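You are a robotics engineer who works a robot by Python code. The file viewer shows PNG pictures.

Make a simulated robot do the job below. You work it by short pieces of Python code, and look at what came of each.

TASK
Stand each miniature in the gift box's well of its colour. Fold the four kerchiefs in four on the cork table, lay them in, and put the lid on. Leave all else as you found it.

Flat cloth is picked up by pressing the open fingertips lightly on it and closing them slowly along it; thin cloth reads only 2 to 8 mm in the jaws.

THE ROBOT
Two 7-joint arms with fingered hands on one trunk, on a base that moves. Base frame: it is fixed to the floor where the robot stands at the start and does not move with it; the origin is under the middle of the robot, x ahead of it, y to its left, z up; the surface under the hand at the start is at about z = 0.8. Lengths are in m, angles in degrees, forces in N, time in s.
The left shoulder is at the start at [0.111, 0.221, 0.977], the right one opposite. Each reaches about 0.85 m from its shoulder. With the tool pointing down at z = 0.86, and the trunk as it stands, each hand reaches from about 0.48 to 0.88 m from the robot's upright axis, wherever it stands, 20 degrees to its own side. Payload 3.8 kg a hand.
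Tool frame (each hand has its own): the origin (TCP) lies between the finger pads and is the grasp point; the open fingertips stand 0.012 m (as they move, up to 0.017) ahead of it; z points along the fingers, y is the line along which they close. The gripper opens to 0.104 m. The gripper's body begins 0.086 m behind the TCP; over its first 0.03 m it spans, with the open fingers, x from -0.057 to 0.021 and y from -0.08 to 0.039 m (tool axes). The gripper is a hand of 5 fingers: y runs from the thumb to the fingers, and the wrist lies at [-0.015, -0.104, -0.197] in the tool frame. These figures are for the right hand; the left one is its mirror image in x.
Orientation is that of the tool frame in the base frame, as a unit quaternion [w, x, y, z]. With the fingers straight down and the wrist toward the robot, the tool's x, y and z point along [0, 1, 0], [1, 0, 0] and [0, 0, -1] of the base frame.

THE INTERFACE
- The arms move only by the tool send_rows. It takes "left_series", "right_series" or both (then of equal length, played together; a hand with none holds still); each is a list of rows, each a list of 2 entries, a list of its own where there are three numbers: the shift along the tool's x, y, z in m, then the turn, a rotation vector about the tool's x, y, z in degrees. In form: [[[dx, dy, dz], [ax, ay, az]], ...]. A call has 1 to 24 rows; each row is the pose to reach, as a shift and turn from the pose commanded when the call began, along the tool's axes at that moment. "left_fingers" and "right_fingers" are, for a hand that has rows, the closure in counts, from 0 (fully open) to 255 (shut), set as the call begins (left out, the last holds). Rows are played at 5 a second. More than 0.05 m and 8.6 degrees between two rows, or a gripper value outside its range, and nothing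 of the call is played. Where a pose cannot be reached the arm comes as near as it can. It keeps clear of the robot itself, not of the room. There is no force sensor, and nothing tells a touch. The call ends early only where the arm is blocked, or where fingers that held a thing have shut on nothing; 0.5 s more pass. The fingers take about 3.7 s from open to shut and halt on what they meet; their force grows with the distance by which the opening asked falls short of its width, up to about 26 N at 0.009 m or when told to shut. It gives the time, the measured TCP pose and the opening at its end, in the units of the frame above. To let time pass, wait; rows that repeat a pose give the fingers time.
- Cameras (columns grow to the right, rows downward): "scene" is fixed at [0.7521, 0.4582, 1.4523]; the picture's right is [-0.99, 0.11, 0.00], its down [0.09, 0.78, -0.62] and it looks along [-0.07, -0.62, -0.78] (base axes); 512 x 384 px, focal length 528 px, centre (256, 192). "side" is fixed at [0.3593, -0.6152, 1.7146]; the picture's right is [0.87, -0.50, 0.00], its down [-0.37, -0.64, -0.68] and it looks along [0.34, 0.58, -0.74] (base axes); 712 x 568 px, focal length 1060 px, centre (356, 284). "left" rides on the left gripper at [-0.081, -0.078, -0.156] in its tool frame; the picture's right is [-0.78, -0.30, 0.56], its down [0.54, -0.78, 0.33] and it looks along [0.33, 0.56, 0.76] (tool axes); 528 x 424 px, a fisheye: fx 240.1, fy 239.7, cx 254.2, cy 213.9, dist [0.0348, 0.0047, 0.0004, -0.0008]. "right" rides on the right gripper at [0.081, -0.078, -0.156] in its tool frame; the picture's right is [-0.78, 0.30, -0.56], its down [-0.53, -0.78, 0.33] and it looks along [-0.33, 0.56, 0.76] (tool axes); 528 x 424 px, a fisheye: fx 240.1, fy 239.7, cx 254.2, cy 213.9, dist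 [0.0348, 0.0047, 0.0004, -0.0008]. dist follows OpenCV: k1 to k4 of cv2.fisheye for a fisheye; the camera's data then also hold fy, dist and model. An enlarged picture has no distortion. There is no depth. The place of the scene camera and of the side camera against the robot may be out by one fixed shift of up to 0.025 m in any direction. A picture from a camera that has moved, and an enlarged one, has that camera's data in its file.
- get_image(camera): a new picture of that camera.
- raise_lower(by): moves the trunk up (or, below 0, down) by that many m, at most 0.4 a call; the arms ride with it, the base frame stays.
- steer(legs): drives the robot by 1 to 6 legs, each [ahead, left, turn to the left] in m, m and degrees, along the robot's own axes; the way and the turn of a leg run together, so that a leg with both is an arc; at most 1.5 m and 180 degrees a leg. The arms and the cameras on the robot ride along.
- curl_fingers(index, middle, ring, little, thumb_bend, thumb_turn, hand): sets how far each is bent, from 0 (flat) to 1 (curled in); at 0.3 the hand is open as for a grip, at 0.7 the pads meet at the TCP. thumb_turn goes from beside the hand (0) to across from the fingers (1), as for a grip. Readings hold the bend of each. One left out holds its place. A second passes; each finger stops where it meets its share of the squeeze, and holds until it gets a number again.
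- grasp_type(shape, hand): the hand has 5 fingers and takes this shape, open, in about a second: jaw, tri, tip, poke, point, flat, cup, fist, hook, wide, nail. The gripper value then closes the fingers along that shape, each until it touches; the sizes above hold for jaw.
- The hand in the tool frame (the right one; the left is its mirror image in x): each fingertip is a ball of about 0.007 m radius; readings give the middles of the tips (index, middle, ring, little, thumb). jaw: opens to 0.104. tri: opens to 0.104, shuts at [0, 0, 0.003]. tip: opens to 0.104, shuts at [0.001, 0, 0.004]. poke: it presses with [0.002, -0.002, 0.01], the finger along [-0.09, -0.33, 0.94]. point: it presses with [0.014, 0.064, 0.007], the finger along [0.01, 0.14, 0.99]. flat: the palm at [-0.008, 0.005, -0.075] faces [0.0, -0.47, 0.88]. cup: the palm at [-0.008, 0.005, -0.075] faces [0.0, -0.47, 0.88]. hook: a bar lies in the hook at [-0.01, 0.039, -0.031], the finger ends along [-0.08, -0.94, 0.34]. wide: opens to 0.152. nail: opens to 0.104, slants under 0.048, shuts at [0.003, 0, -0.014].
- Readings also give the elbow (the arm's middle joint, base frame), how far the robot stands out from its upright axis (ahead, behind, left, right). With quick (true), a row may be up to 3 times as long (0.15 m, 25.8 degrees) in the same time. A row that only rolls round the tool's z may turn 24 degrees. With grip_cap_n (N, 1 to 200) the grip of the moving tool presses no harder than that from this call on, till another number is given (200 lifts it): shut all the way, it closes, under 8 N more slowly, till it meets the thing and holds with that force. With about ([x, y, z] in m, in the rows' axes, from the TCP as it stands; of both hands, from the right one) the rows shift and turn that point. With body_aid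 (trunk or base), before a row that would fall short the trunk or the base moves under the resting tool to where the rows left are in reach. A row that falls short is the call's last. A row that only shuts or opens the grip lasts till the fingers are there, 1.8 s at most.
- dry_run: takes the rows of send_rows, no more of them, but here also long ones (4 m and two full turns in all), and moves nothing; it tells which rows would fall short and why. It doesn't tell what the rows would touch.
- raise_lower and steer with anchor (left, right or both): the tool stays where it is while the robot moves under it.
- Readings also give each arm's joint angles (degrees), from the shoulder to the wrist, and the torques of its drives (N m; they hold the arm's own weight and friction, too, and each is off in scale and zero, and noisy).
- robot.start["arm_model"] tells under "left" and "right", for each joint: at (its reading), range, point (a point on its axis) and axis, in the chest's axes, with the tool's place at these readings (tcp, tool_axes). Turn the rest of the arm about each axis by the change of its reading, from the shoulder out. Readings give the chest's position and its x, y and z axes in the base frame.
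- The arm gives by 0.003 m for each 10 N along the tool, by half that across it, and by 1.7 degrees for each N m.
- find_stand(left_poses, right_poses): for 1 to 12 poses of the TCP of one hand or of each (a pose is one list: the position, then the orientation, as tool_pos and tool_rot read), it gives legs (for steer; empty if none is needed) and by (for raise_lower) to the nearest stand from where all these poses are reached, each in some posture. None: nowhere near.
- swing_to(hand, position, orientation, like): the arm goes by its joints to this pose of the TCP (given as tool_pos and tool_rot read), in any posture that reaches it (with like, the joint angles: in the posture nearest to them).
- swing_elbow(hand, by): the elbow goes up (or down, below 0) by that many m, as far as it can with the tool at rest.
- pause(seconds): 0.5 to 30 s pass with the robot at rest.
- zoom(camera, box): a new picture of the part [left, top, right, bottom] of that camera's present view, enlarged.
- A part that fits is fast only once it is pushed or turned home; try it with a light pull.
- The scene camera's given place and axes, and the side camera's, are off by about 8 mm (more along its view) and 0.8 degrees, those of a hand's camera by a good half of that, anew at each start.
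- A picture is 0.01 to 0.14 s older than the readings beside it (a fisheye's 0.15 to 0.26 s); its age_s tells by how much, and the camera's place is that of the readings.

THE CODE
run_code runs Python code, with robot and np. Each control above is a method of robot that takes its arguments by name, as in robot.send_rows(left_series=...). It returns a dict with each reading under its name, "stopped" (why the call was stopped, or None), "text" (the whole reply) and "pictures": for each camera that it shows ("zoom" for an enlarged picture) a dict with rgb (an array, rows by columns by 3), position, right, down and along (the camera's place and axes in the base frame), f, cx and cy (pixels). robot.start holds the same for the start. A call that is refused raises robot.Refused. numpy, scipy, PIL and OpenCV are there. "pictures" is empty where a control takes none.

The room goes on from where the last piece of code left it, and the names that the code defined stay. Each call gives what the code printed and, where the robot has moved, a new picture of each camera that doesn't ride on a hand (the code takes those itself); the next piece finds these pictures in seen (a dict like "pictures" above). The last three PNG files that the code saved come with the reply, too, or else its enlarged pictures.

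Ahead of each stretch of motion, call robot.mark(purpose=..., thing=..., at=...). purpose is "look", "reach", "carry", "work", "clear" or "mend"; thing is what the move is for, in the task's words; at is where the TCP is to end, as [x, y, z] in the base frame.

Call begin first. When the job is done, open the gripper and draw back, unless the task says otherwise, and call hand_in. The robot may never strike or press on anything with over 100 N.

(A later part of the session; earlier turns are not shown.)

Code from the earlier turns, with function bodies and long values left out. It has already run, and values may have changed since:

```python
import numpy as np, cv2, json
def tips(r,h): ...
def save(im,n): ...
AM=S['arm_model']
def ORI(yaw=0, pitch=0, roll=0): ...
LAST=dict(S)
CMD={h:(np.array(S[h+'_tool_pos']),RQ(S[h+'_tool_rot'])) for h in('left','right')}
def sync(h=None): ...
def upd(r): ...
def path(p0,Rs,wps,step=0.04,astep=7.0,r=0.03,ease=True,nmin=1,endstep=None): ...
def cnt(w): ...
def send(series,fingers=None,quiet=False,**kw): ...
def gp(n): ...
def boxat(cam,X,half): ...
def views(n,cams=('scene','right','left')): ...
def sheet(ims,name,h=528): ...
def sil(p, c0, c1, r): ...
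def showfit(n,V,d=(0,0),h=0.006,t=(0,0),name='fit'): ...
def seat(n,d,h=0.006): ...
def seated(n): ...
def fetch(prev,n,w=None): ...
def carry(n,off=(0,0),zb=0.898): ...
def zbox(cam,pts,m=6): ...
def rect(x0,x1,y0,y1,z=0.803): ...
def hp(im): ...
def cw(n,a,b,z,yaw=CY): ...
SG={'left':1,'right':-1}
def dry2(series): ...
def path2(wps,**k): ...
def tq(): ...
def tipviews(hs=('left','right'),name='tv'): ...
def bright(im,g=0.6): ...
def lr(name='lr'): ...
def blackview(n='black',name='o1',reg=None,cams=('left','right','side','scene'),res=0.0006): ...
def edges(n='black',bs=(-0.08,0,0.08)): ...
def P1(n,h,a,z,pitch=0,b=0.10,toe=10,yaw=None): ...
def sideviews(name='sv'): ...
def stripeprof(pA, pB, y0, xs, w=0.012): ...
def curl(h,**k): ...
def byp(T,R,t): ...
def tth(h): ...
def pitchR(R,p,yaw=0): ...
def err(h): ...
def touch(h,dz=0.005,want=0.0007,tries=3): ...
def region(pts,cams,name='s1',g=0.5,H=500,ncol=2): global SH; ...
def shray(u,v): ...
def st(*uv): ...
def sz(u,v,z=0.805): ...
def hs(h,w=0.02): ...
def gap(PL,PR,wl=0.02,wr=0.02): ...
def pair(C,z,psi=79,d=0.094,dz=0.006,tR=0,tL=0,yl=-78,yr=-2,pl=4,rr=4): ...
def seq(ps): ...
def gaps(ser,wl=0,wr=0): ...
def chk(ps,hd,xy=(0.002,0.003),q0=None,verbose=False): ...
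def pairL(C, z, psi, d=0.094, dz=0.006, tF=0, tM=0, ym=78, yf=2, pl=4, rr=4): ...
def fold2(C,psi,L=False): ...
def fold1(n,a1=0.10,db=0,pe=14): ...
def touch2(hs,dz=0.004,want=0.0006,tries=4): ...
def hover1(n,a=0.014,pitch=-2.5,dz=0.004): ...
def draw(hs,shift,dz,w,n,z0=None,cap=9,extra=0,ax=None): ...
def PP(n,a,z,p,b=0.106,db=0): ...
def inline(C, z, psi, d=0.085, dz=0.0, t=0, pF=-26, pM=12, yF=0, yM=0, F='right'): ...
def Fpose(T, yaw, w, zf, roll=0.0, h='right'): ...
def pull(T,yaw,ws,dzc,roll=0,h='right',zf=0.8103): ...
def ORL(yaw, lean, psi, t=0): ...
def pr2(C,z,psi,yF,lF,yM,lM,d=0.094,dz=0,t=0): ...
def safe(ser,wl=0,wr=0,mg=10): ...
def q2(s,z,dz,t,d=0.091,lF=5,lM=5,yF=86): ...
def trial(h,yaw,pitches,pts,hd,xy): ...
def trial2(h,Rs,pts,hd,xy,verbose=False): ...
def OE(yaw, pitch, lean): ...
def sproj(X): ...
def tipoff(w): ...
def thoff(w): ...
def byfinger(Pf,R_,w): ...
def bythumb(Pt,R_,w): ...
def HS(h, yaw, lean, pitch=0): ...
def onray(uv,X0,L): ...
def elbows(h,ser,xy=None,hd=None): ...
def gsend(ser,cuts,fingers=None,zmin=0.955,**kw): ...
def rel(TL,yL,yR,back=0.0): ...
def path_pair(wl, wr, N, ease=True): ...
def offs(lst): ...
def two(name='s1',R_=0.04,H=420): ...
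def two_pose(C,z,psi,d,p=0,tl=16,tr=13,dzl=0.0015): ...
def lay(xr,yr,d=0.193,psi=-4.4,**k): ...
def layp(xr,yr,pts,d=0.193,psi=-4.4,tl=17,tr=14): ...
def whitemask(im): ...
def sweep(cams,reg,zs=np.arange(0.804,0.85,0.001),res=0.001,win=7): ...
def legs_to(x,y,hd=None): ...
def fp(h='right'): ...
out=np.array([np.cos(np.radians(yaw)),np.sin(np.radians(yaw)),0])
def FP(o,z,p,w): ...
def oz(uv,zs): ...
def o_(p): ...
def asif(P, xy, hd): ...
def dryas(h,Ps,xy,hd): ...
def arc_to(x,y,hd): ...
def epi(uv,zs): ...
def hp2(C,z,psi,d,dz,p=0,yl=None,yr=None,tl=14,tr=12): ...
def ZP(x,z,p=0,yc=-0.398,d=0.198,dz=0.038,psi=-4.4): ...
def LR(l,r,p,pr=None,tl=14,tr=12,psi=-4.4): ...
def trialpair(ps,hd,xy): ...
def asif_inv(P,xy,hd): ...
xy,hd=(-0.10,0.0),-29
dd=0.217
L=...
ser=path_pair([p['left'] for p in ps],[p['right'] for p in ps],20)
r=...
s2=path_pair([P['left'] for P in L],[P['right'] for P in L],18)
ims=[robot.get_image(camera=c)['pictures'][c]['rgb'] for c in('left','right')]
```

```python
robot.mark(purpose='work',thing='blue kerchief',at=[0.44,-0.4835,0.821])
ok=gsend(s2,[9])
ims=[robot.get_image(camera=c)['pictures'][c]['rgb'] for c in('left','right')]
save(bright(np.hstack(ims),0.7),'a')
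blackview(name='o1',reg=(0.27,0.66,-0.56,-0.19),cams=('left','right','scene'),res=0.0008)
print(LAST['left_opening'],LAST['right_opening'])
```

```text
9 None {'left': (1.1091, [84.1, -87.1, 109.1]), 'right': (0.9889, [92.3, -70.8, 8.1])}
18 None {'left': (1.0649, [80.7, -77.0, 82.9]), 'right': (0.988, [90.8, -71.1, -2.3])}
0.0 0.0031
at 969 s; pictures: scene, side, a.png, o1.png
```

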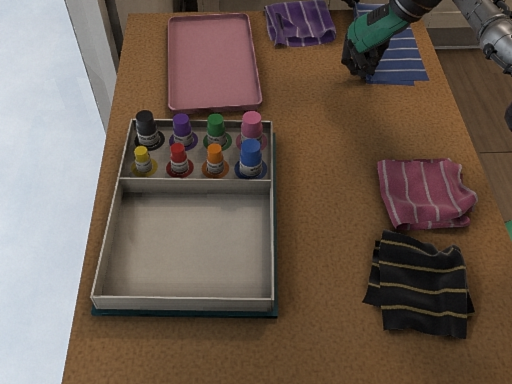

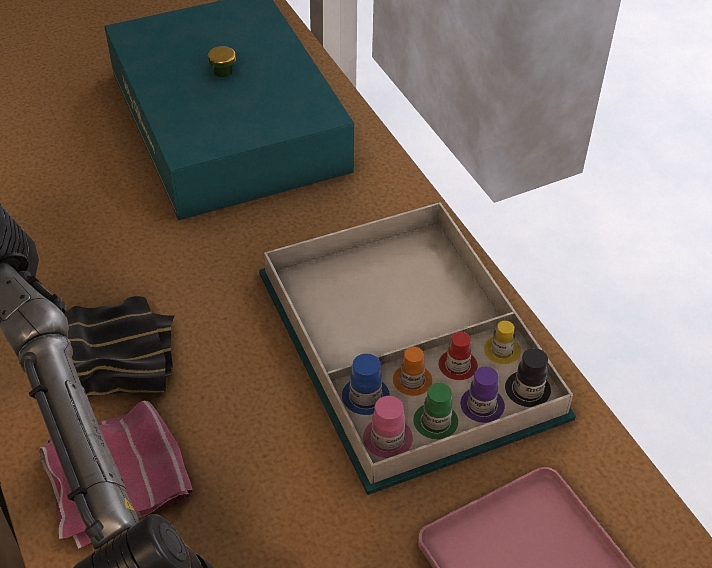

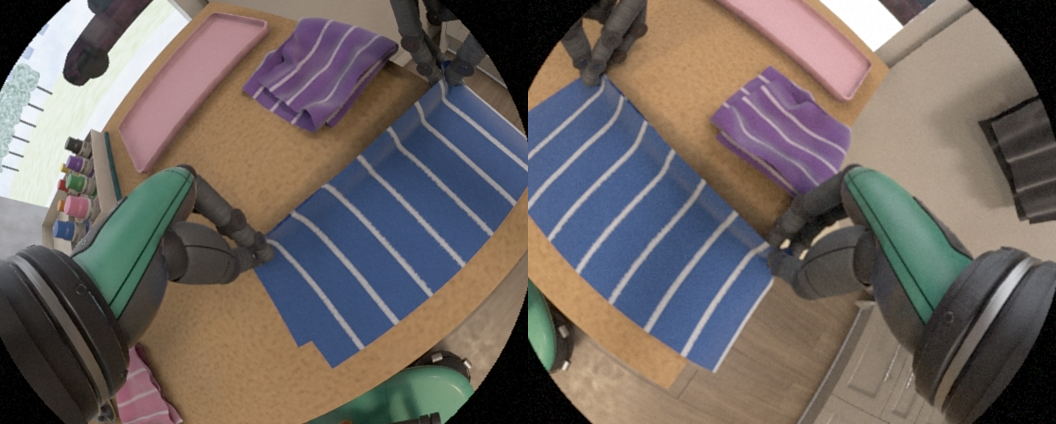

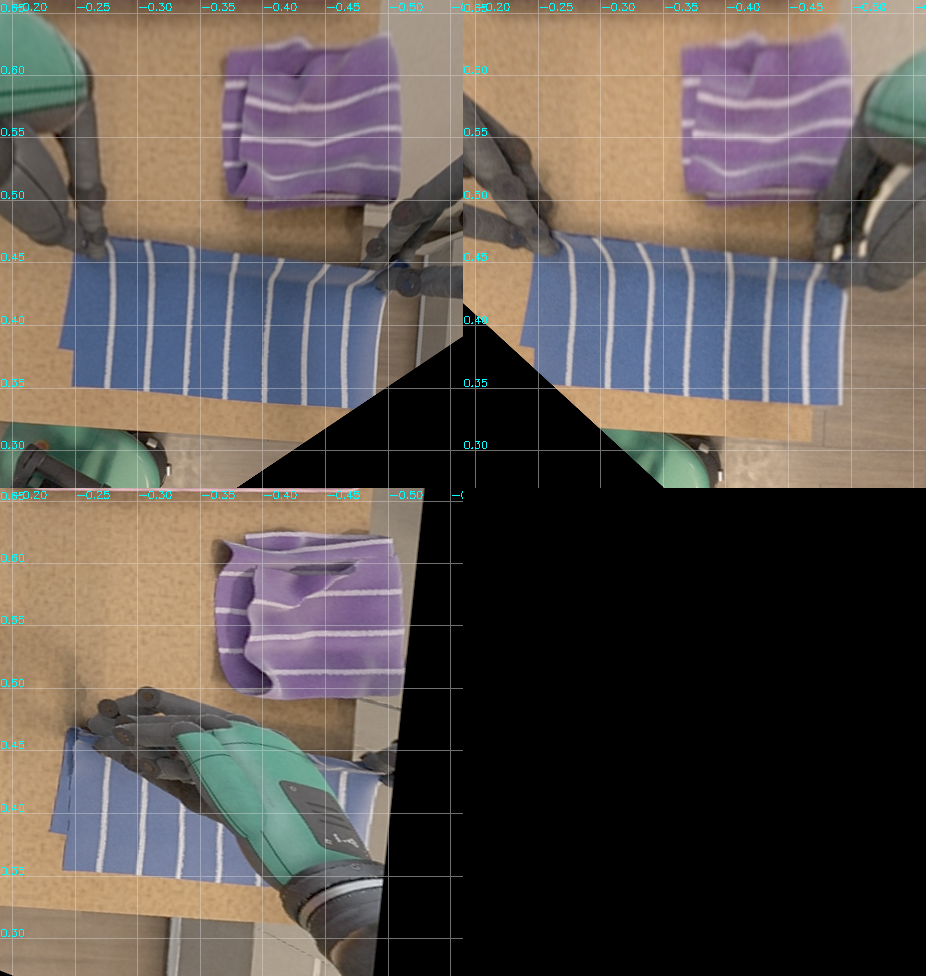

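```python
Pe=layp(0.448,-0.492,[(0,0,0.8195,-10)],d=0.217,tl=11,tr=10)[0]
s3=path_pair([Pe['left']],[Pe['right']],3,ease=False)
r=send(s3,quiet=True)
blackview(name='o1',reg=(0.28,0.54,-0.56,-0.2),cams=('left','right'),res=0.0006)
```

```text
at 970 s; pictures: scene, side, o1.png
```

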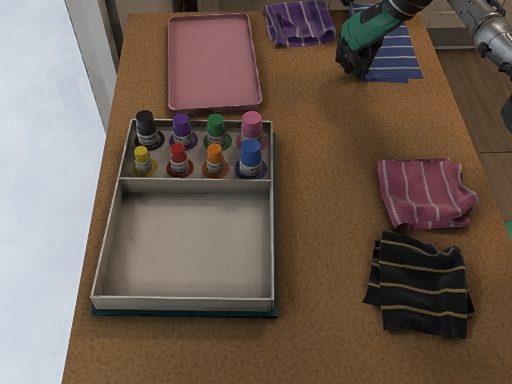

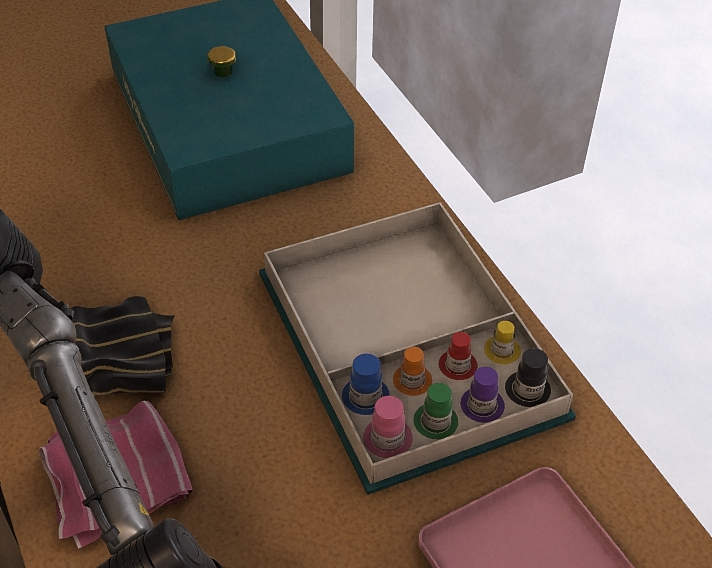

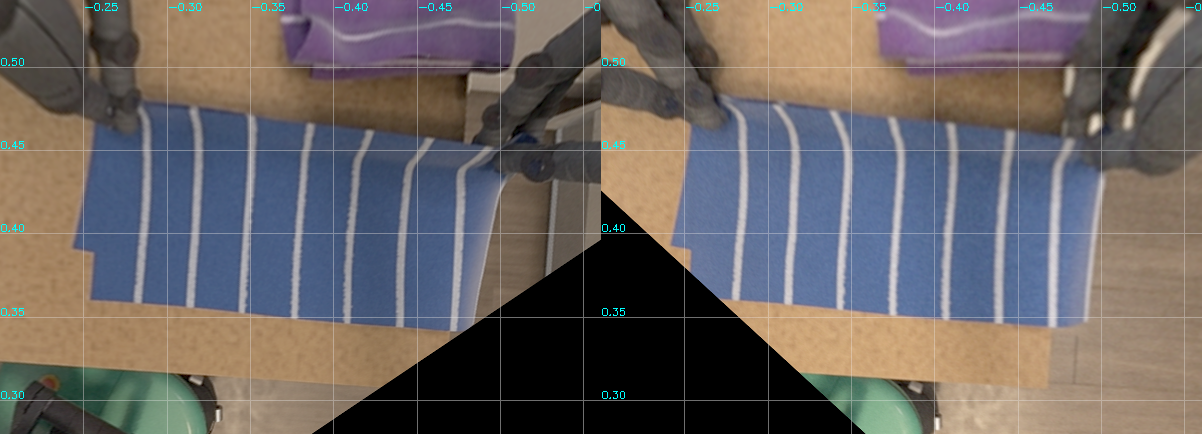

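```python
robot.mark(purpose='clear',thing='blue kerchief',at=[0.45,-0.49,0.87])
w=0.024
rel={}
for h in SG:
    p,R_=CMD[h];Pt=p+R_.apply(thoff(0.0))
    rel[h]=[bythumb(Pt,R_,w*k/4) for k in (1,2,3,4,4)]
print(safe(rel,w,w))
r=send(rel,{h:cnt(w) for h in SG},quiet=True)
print(r['left_opening'],r['right_opening'])
blackview(name='o1',reg=(0.28,0.54,-0.56,-0.2),cams=('left','right'),res=0.0006)
Te=np.array([0.400,-0.4753,0]);yaw=-94;print(out)
w0=0.068
UH=[FP(0.062,0.80,-38,w0),FP(0.045,0.764,-44,w0),FP(0.0105,0.764,-44,w0),FP(0.0092,0.785,-42,w0),FP(0.0088,0.803,-40,w0),FP(0.008,0.8095,-40,w0),FP(0.0035,0.816,-30,0.002)]
for P in UH: print(P[0].round(4))
```

```text
gap 24 ['every row is in reach']
True
0.0242 0.0257
[-0.0698 -0.9976  0.    ]
[ 0.3978 -0.5074  0.8284]
[ 0.3987 -0.4935  0.7954]
[ 0.4011 -0.4591  0.7954]
[ 0.4013 -0.4568  0.8154]
[ 0.4014 -0.4553  0.8324]
[ 0.4015 -0.4545  0.8389]
[ 0.4001 -0.4739  0.8235]
at 972 s; pictures: scene, side, o1.png
```

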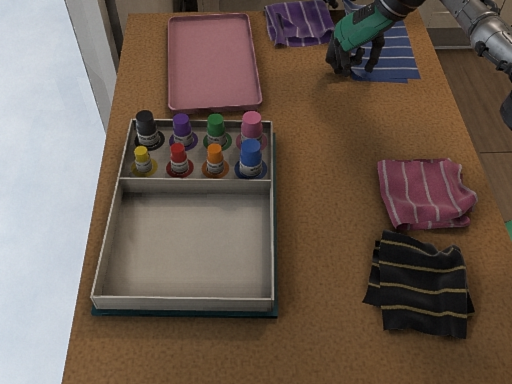

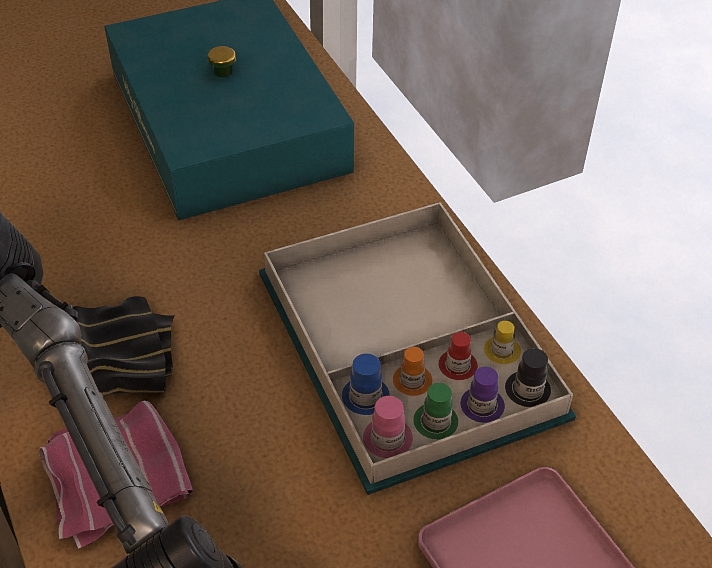

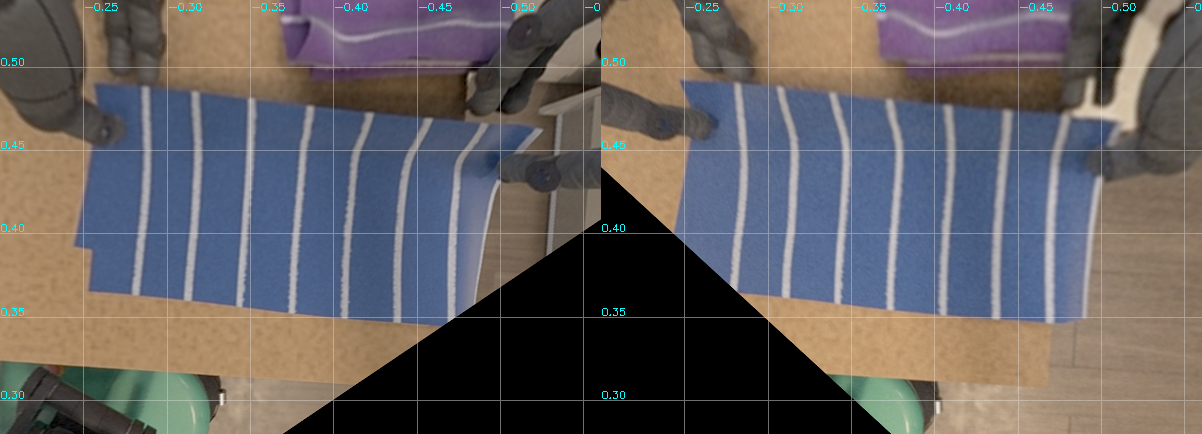

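```python
pl,Rl=CMD['left'];pr,Rr=CMD['right']
wl=[(pl+[0,0.003,0.05],Rl),(np.array([0.46,-0.14,0.95]),ORI(-22,-5)),(np.array([0.47,0.0,0.99]),ORI(-25,0))]
wr=[(pr+[0,0,0.05],Rr),(np.array([0.425,-0.515,0.90]),ORI(-45,-20)),FP(0.062,0.845,-34,w0)]
s4=path_pair(wl,wr,22)
for h in SG:
    ps=[CMD[h]]+s4[h]
    print(h,max(np.linalg.norm(b[0]-a[0]) for a,b in zip(ps,ps[1:])),max(np.degrees((a[1].inv()*b[1]).magnitude()) for a,b in zip(ps,ps[1:])))
print(safe(s4,0.024,0.068))
print(elbows('right',s4['right']+path(*s4['right'][-1],UH))[::3])
print(elbows('left',s4['left'])[::3])
```

```text
left 0.030987778055205268 1.3099545972417186
right 0.01069652812313476 7.945179439774727
gap 24 ['every row is in reach']
True
[(np.float64(0.989), -71, 0), (np.float64(0.999), -73, 0), (np.float64(1.009), -75, 0), (np.float64(1.027), -80, 0), (np.float64(1.041), -88, 0), (np.float64(1.043), -95, 0), (np.float64(1.035), -100, 0), (np.float64(1.028), -101, 0), (np.float64(0.985), -94, 0), (np.float64(1.01), -97, 0)]
[(np.float64(1.063), -75, 0), (np.float64(1.07), -76, 0), (np.float64(1.079), -78, 0), (np.float64(1.094), -81, 0), (np.float64(1.098), -84, 0), (np.float64(1.083), -87, 0), (np.float64(1.057), -89, 0), (np.float64(1.041), -90, 0)]
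at 972 s; pictures: scene, side
```

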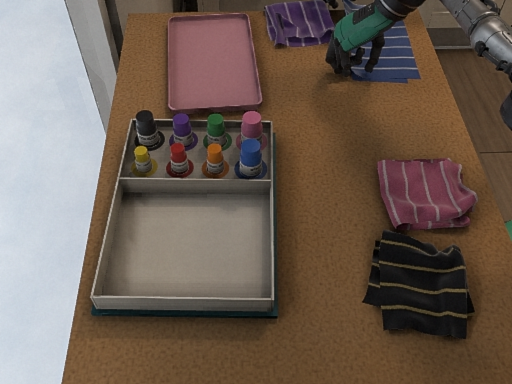

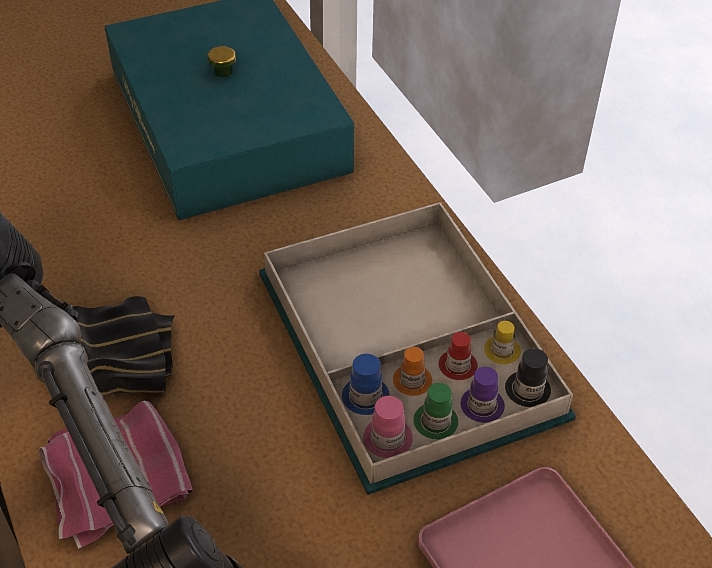

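```python
r=send({h:s4[h][:6] for h in SG},quiet=True)
blackview(name='o2',reg=(0.28,0.54,-0.56,-0.2),cams=('left','right'),res=0.0007)
robot.mark(purpose='reach',thing='blue kerchief',at=UH[-1][0].round(3).tolist())
r=send({h:s4[h][6:] for h in SG},{'right':cnt(w0)})
blackview(name='o1',reg=(0.28,0.54,-0.56,-0.2),cams=('scene','right'),res=0.0006)
save(bright(robot.get_image(camera='right')['pictures']['right']['rgb'],0.7),'a')
```

```text
t=977.3 stopped=None
 left: pos [0.4697, 0.001, 0.9904] err_mm [-0.3  1.   0.4] rot_err [ 0.1 -0.1  0.3] open 0.0242 q [151.6, 76.2, -94.1, 122.1, 88.7, -91.1, 49.1]
 right: pos [0.3978, -0.5059, 0.8718] err_mm [-0.1 -0.4  0.6] rot_err [-0.   0.4  0. ] open 0.0663 q [121.8, 30.8, -88.8, 56.6, 91.1, -101.2, 90.8] left joints allow a turn about the tool's z of: [130.0, -70.0] right joints allow a turn about the tool's z of: [20.0, -140.0]
at 977 s; pictures: scene, side, o2.png, o1.png, a.png
```

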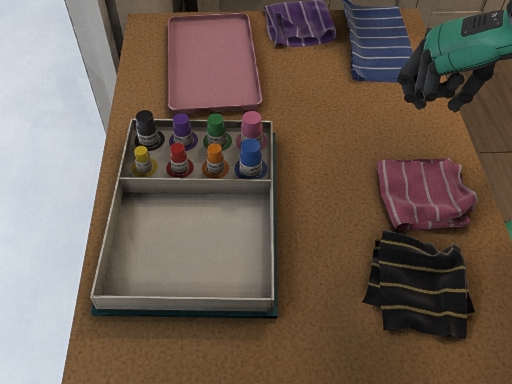

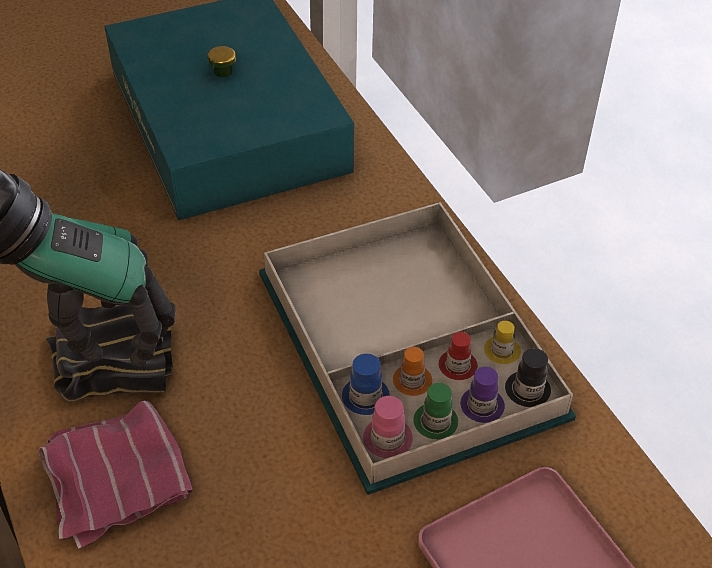

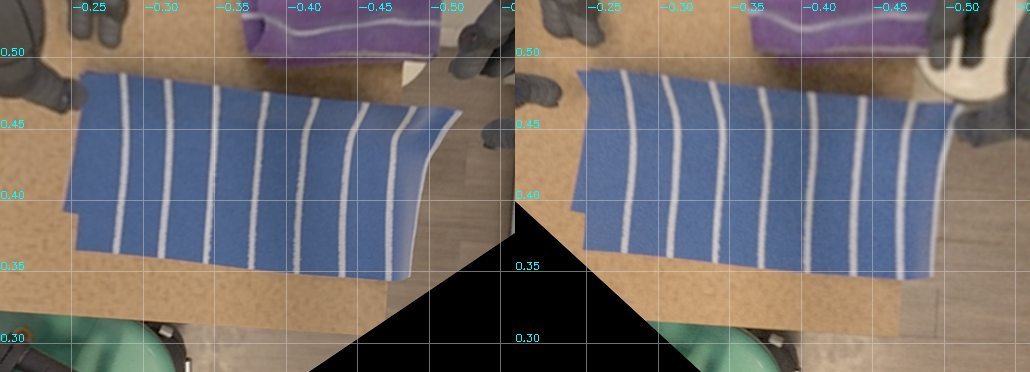

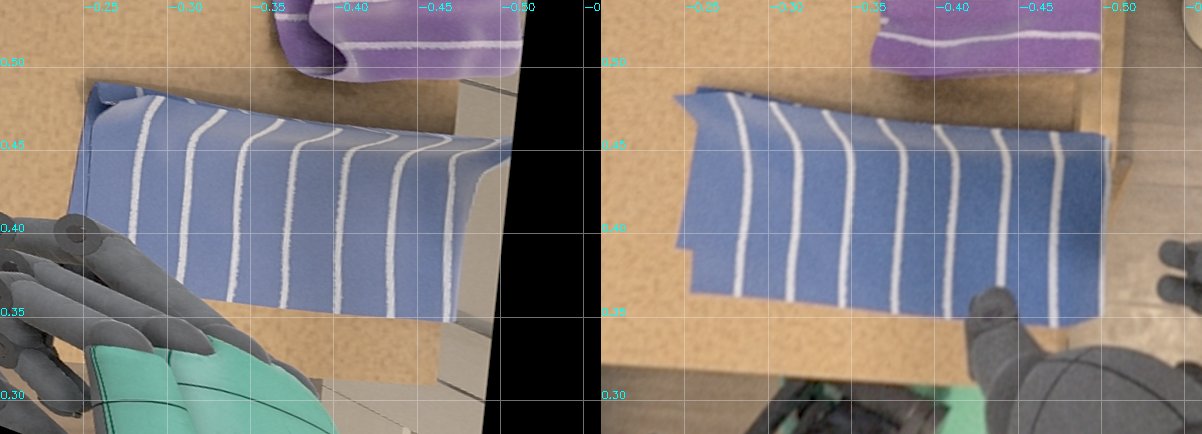

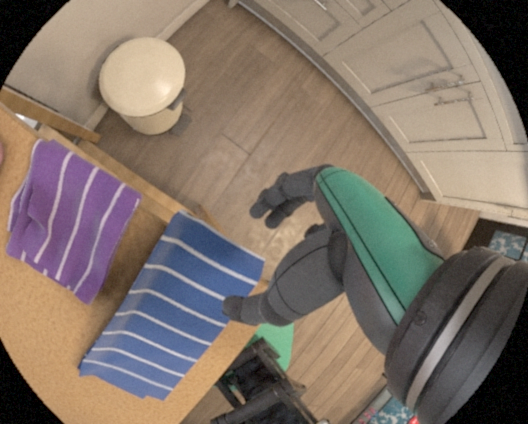

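```python
Te=np.array([0.404,-0.4756,0])
UH=[FP(0.062,0.80,-38,w0),FP(0.045,0.764,-44,w0),FP(0.0105,0.764,-44,w0),FP(0.0092,0.785,-42,w0),FP(0.0088,0.803,-40,w0),FP(0.008,0.8095,-40,w0)]
s5={'right':path(*CMD['right'],UH[:3],step=0.02,r=0.015)+path(*UH[2],UH[3:],step=0.012,r=0.005)}
print(len(s5['right']),safe(s5,0.024,w0))
r=send(s5)
print(tips(LAST,'right').round(4))
ims=[robot.get_image(camera=c)['pictures'][c]['rgb'] for c in('right',)]
p=zbox('right',[[0.33,-0.55,0.78],[0.48,-0.55,0.78],[0.33,-0.42,0.85],[0.48,-0.42,0.80]])
save(bright(p['rgb'],0.7),'a')
```

```text
gap 400 ['every row is in reach']
12 True
t=980.1 stopped=None
 right: pos [0.4052, -0.4555, 0.8394] err_mm [-0.3 -0.7  0.5] rot_err [ 0.3  0.  -0.1] open 0.0663 q [116.7, 31.5, -86.2, 62.9, 94.5, -98.1, 97.3] right joints allow a turn about the tool's z of: [30.0, -150.0]
[[ 0.4111 -0.4843  0.8099]
 [ 0.3943 -0.4839  0.8102]
 [ 0.3775 -0.4839  0.8854]
 [ 0.3671 -0.4873  0.8917]
 [ 0.4079 -0.4211  0.8644]]
at 980 s; pictures: scene, side, a.png
```

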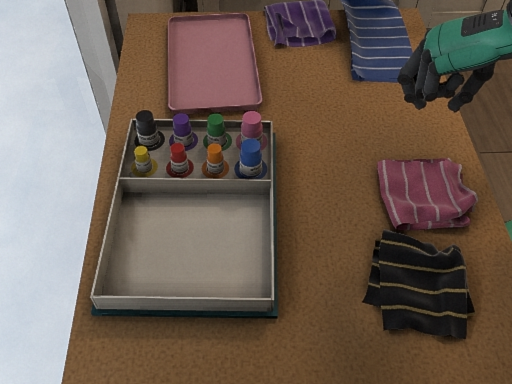

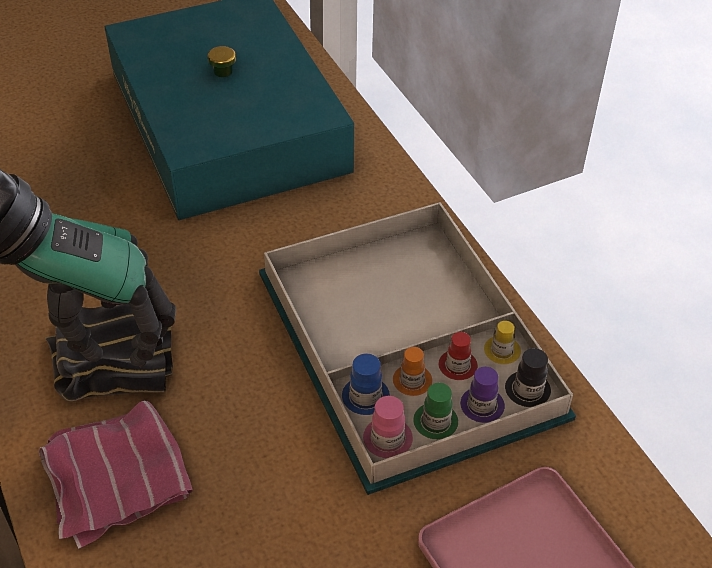

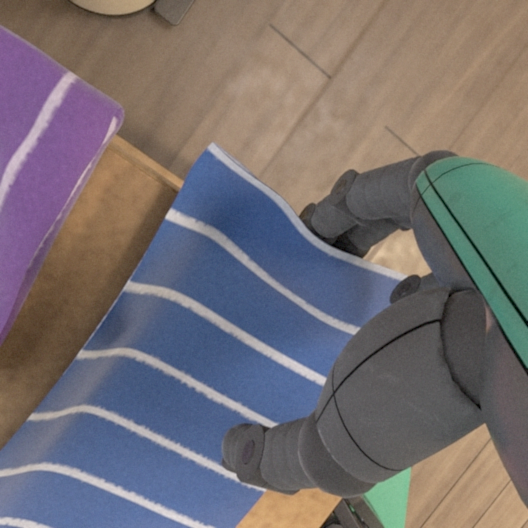

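```python
def closehook(n=12,cap=14):
    s=[]
    for k in range(1,n+1):
        t=k/n;w=w0+(0.002-w0)*t
        s.append(FP(0.008+(0.0035-0.008)*t,0.8095+(0.816-0.8095)*t,-40+10*t,w))
    return send({'right':s},{'right':255},grip_cap_n=cap)
r=closehook()
print(tips(LAST,'right').round(4))
p=zbox('right',[[0.33,-0.55,0.78],[0.48,-0.55,0.78],[0.33,-0.42,0.85],[0.48,-0.42,0.80]])
p2=zbox('left',[[0.33,-0.55,0.78],[0.48,-0.55,0.78],[0.33,-0.42,0.87],[0.48,-0.42,0.80]])
save(bright(p['rgb'],0.7),'a');save(bright(p2['rgb'],0.7),'b')
```

```text
t=983.2 stopped=None
 right: pos [0.4043, -0.4745, 0.824] err_mm [ 0.2 -0.3  0.5] rot_err [ 0.2  0.1 -0.1] open 0.0 q [119.0, 31.4, -91.7, 66.3, 88.5, -96.4, 99.5] right joints allow a turn about the tool's z of: [40.0, -150.0]
[[ 0.4135 -0.4759  0.8179]
 [ 0.3957 -0.4763  0.8168]
 [ 0.3773 -0.4944  0.8747]
 [ 0.367  -0.4966  0.8816]
 [ 0.4056 -0.4649  0.8249]]
at 984 s; pictures: scene, side, a.png, b.png
```

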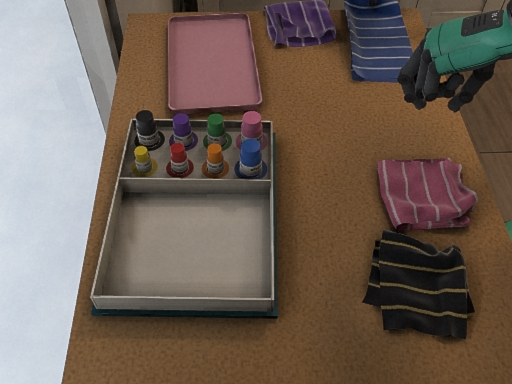

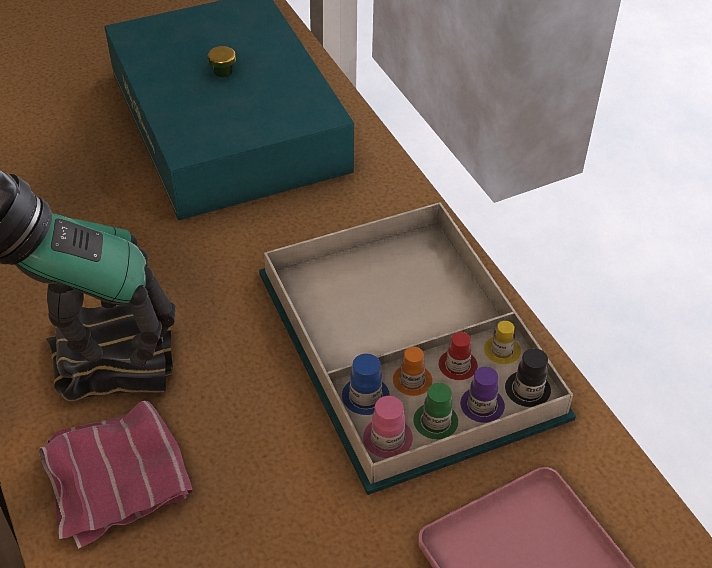

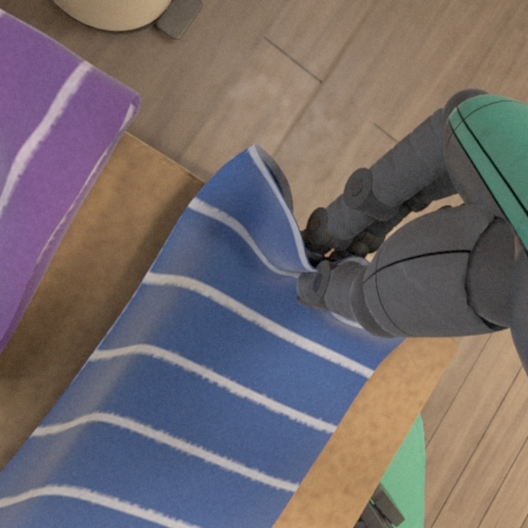

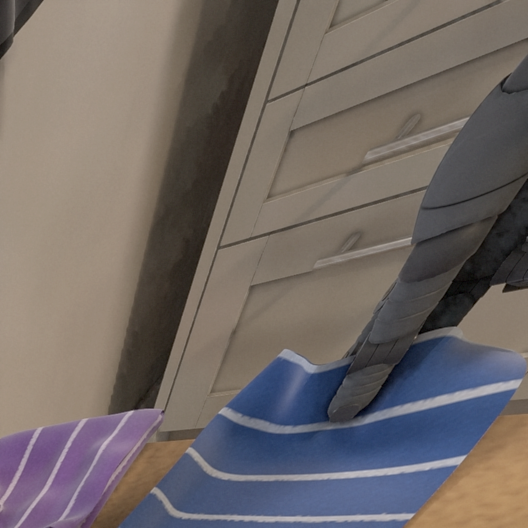

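```python
def PT(o,z,p,yw=-94,dx=0): return (Te+out*o+[dx,0,z],ORI(yw,p,0))
robot.mark(purpose='work',thing='blue kerchief',at=PT(-0.076,0.8355,26)[0].round(3).tolist())
PG=[PT(0.03,0.838,-26),PT(0.105,0.864,-16),PT(0.075,0.892,-6),PT(0.03,0.900,6,-91),PT(-0.015,0.874,17,-86),PT(-0.061,0.840,25,-80),PT(-0.076,0.8355,26,-78)]
full=path(*CMD['right'],PG,step=0.02)
print(len(full),elbows('right',full)[::2]); print(safe({'right':full},0.024,0))
s6={'right':path(*CMD['right'],PG[:2],step=0.018)}
r=send(s6)
p=zbox('right',[[0.33,-0.62,0.86],[0.48,-0.62,0.86],[0.33,-0.34,0.80],[0.50,-0.34,0.80]])
p2=zbox('left',[[0.33,-0.62,0.78],[0.48,-0.62,0.9],[0.33,-0.34,0.80],[0.5,-0.34,0.80]])
save(bright(p['rgb'],0.7),'a');save(bright(p2['rgb'],0.7),'b')
blackview(name='o1',reg=(0.28,0.54,-0.62,-0.28),cams=('scene','right'),res=0.0006)
```

```text
17 [(np.float64(1.018), -96, 0), (np.float64(1.027), -97, 0), (np.float64(1.035), -96, 0), (np.float64(1.052), -99, 0), (np.float64(1.065), -103, 0), (np.float64(1.068), -105, 0), (np.float64(1.065), -107, 0), (np.float64(1.058), -108, 0), (np.float64(1.055), -109, 0)]
gap 188 ['every row is in reach']
True
t=987.0 stopped=None
 right: pos [0.3964, -0.5808, 0.8647] err_mm [-0.3 -0.5  0.7] rot_err [-0.1  0.2 -0. ] open 0.0 q [124.9, 29.9, -97.5, 54.8, 79.0, -96.4, 87.3] right joints allow a turn about the tool's z of: [20.0, -120.0]
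at 987 s; pictures: scene, side, a.png, b.png, o1.png
```

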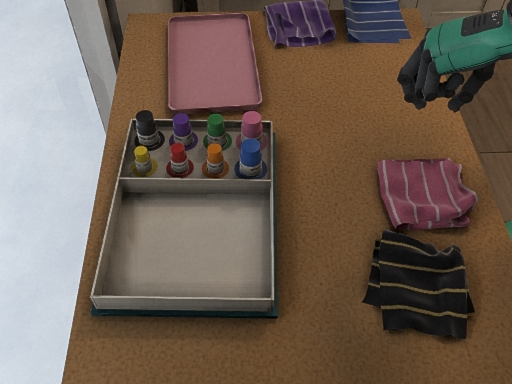

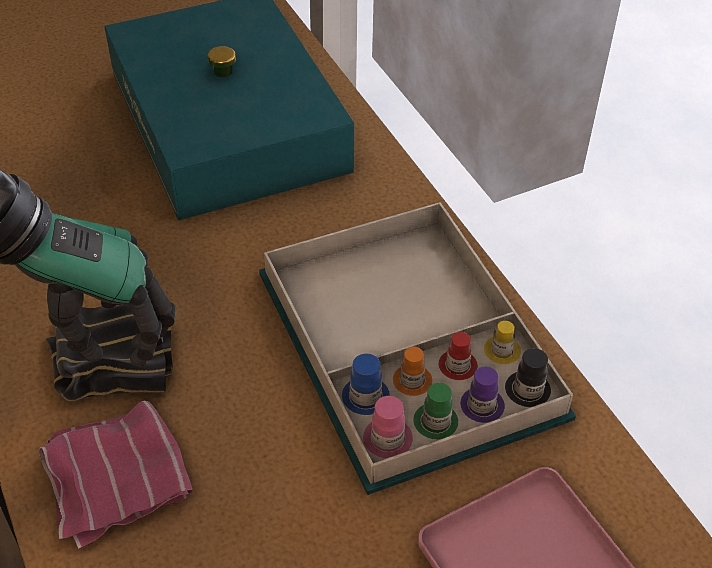

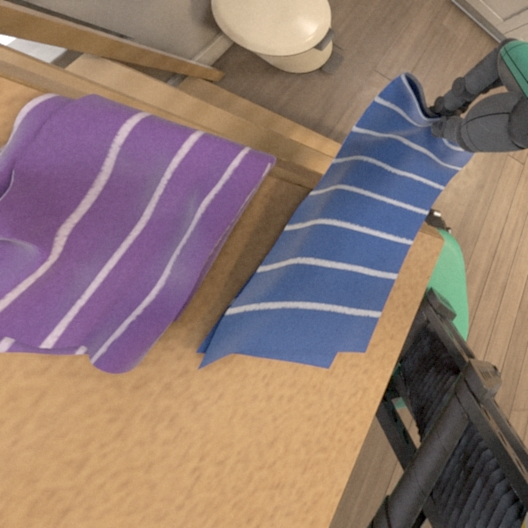

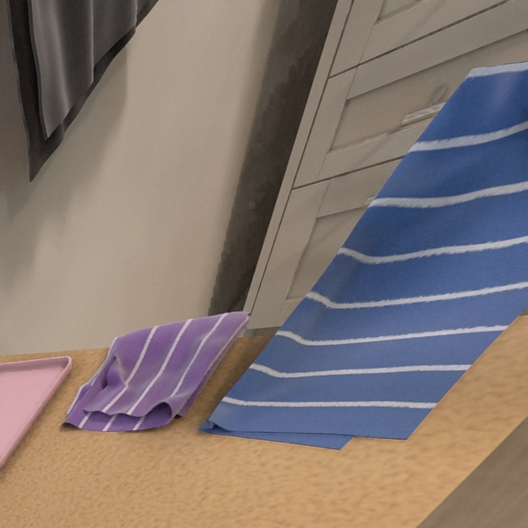

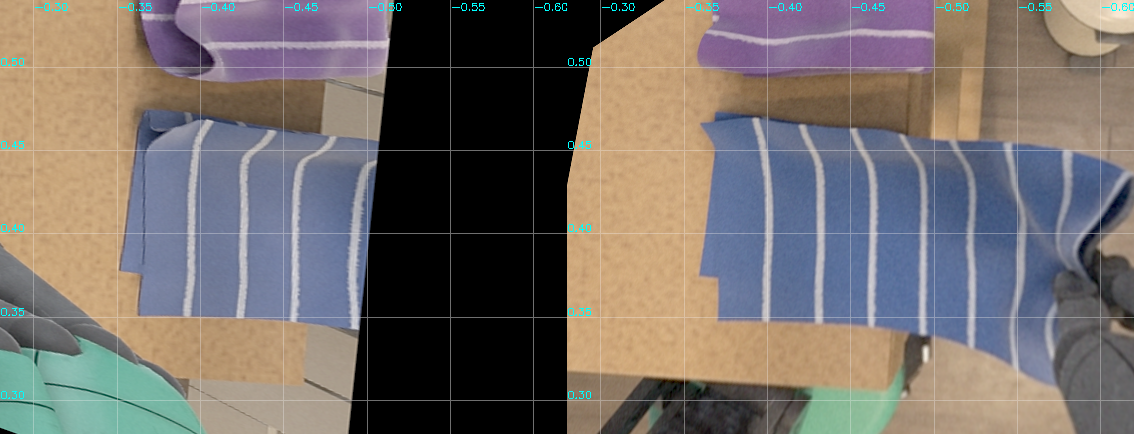

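```python
print(np.array(AM['right']['range']))
x_,y_,h_=LAST['robot x, y, heading']
for yws in ([-94,-94,-94,-94,-94],[-94,-92,-90,-88,-88],[-94,-91,-86,-80,-78]):
    PG2=[PT(0.075,0.892,-6,yws[0]),PT(0.03,0.900,6,yws[1]),PT(-0.015,0.874,17,yws[2]),PT(-0.061,0.840,25,yws[3]),PT(-0.076,0.8355,26,yws[4]),PT(-0.11,0.8355,26,yws[4])]
    f=path(*CMD['right'],PG2,step=0.02)
    print(yws,chk([{'right':P} for P in f],h_,(x_,y_)),safe({'right':f},0.024,0))
```

```text
[[ -66.  170.]
 [ -23.  147.]
 [-147.  147.]
 [   2.  144.]
 [-164.  164.]
 [-115.  115.]
 [-172.  172.]]
gap 133 ['every row is in reach']
[-94, -94, -94, -94, -94] r: err 0.0 margin (1, 'j6') elbow 58-80 True
gap 142 ['every row is in reach']
[-94, -92, -90, -88, -88] r: err 0.0 margin (1, 'j6') elbow 58-86 True
gap 155 ['every row is in reach']
[-94, -91, -86, -80, -78] r: err 0.0 margin (3, 'j6') elbow 58-94 True
at 987 s; pictures: scene, side
```

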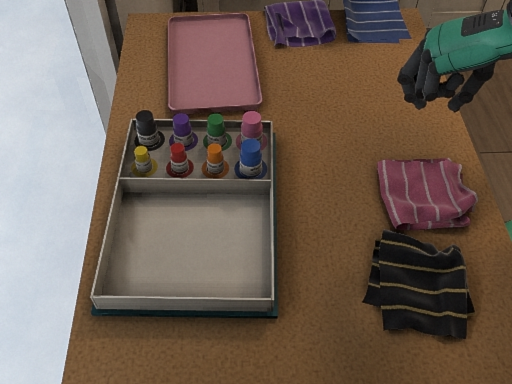

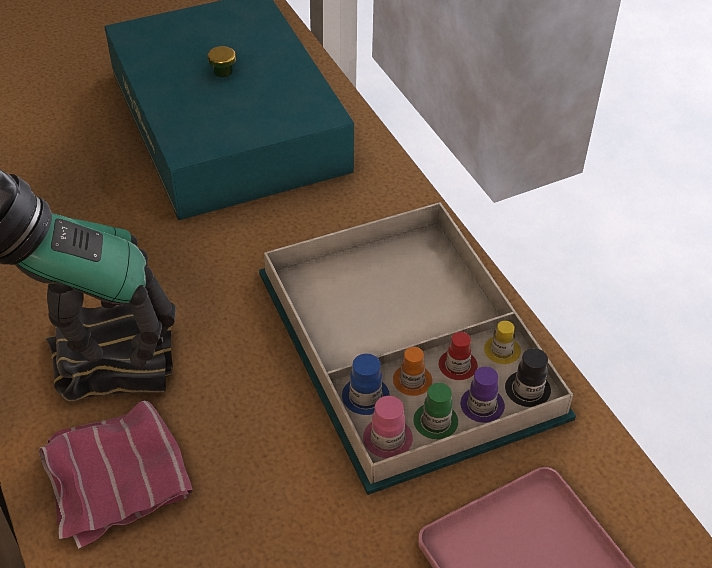

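```python
PG2=[PT(0.075,0.892,-6,-94),PT(0.03,0.900,6,-92),PT(-0.015,0.874,16,-89),PT(-0.055,0.845,23,-86)]
s7={'right':path(*CMD['right'],PG2,step=0.02)}
r=send(s7)
p=zbox('right',[[0.33,-0.52,0.86],[0.48,-0.52,0.86],[0.33,-0.34,0.80],[0.50,-0.34,0.80],[0.5,-0.52,0.8]])
p2=zbox('left',[[0.33,-0.52,0.78],[0.48,-0.52,0.88],[0.33,-0.34,0.80],[0.5,-0.34,0.80]])
save(bright(p['rgb'],0.7),'a');save(bright(p2['rgb'],0.7),'b')
blackview(name='o1',reg=(0.28,0.54,-0.56,-0.28),cams=('scene','right'),res=0.0005)
```

```text
t=989.5 stopped=None
 right: pos [0.4078, -0.4206, 0.8453] err_mm [-0.   0.1  0.3] rot_err [0.1 0.2 0.3] open 0.0 q [133.4, 13.2, -116.3, 88.2, 64.6, -106.6, 123.5] right joints allow a turn about the tool's z of: [80.0, -220.0]
at 990 s; pictures: scene, side, a.png, b.png, o1.png
```

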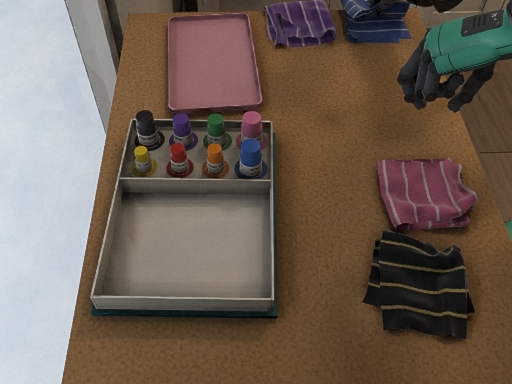

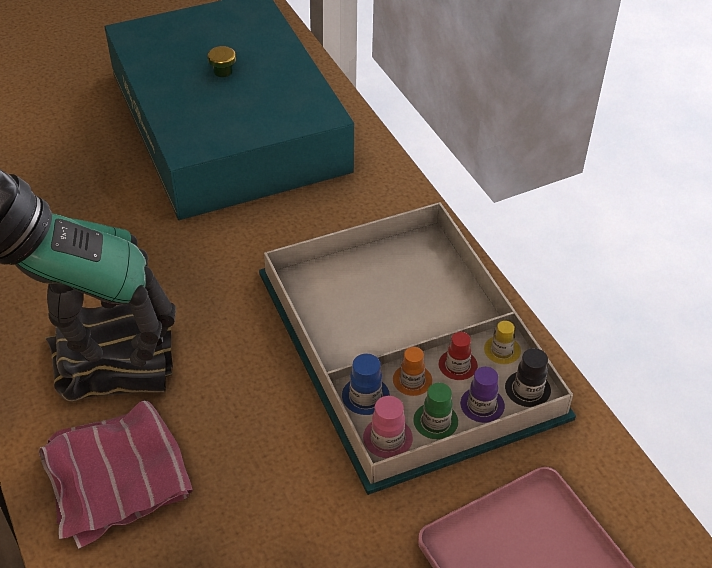

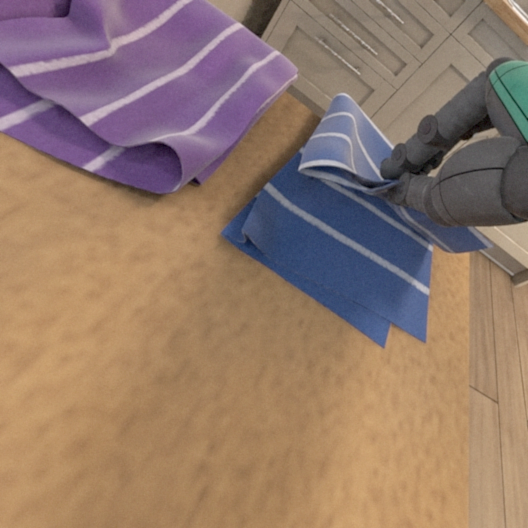

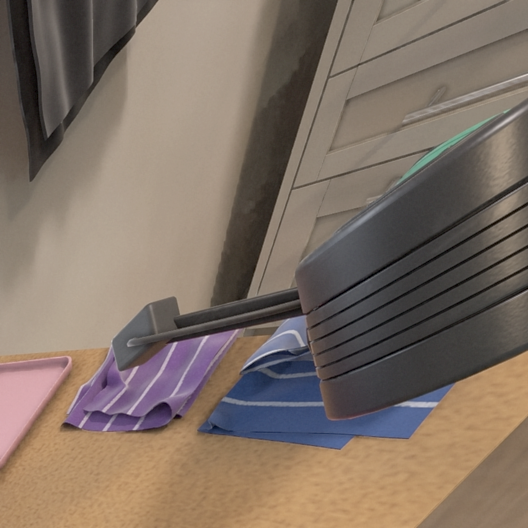

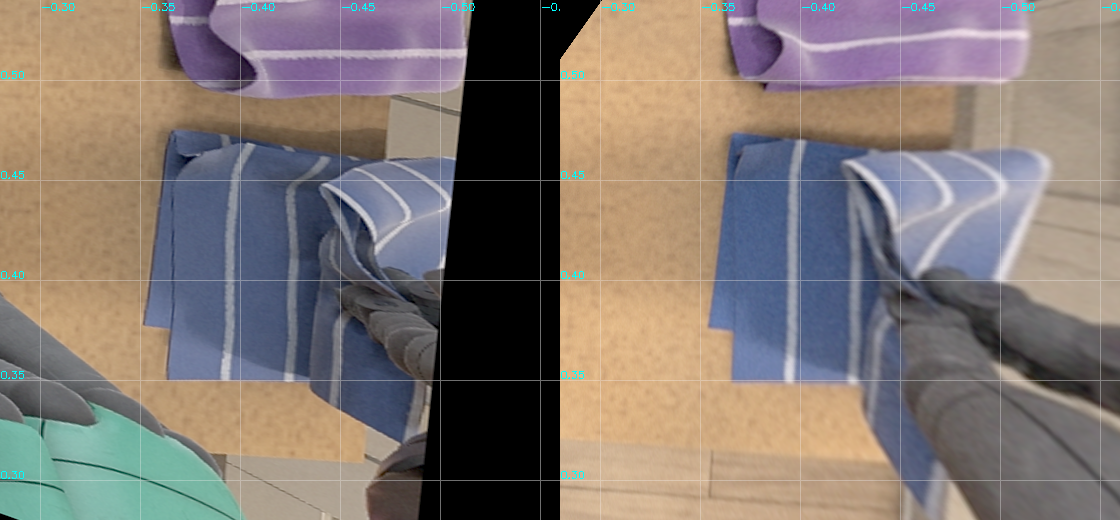

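```python
s8={'right':path(*CMD['right'],[PT(-0.080,0.836,23,-99,0.003)],step=0.01,astep=4)}
print(len(s8['right']),safe(s8,0.024,0),elbows('right',s8['right']))
r=send(s8)
p=zbox('right',[[0.33,-0.52,0.86],[0.48,-0.52,0.86],[0.33,-0.34,0.80],[0.50,-0.34,0.80],[0.5,-0.52,0.8]])
p2=zbox('scene',[[0.31,-0.50,0.8],[0.5,-0.5,0.8],[0.31,-0.33,0.80],[0.5,-0.33,0.80]])
save(bright(p['rgb'],0.7),'a');save(bright(p2['rgb'],0.7),'b')
blackview(name='o1',reg=(0.28,0.54,-0.56,-0.28),cams=('scene','right'),res=0.0005)
```

```text
gap 158 ['every row is in reach']
5 True [(np.float64(1.075), -108, 0), (np.float64(1.07), -110, 0), (np.float64(1.064), -112, 0), (np.float64(1.061), -113, 0), (np.float64(1.062), -113, 0)]
t=990.8 stopped=None
 right: pos [0.4122, -0.3962, 0.8366] err_mm [-0.4 -0.4  0.6] rot_err [-0.   0.3 -0.1] open 0.0 q [128.2, 3.6, -114.1, 73.6, 69.5, -115.7, 128.6] right joints allow a turn about the tool's z of: [40.0, -220.0]
at 991 s; pictures: scene, side, a.png, b.png, o1.png
```

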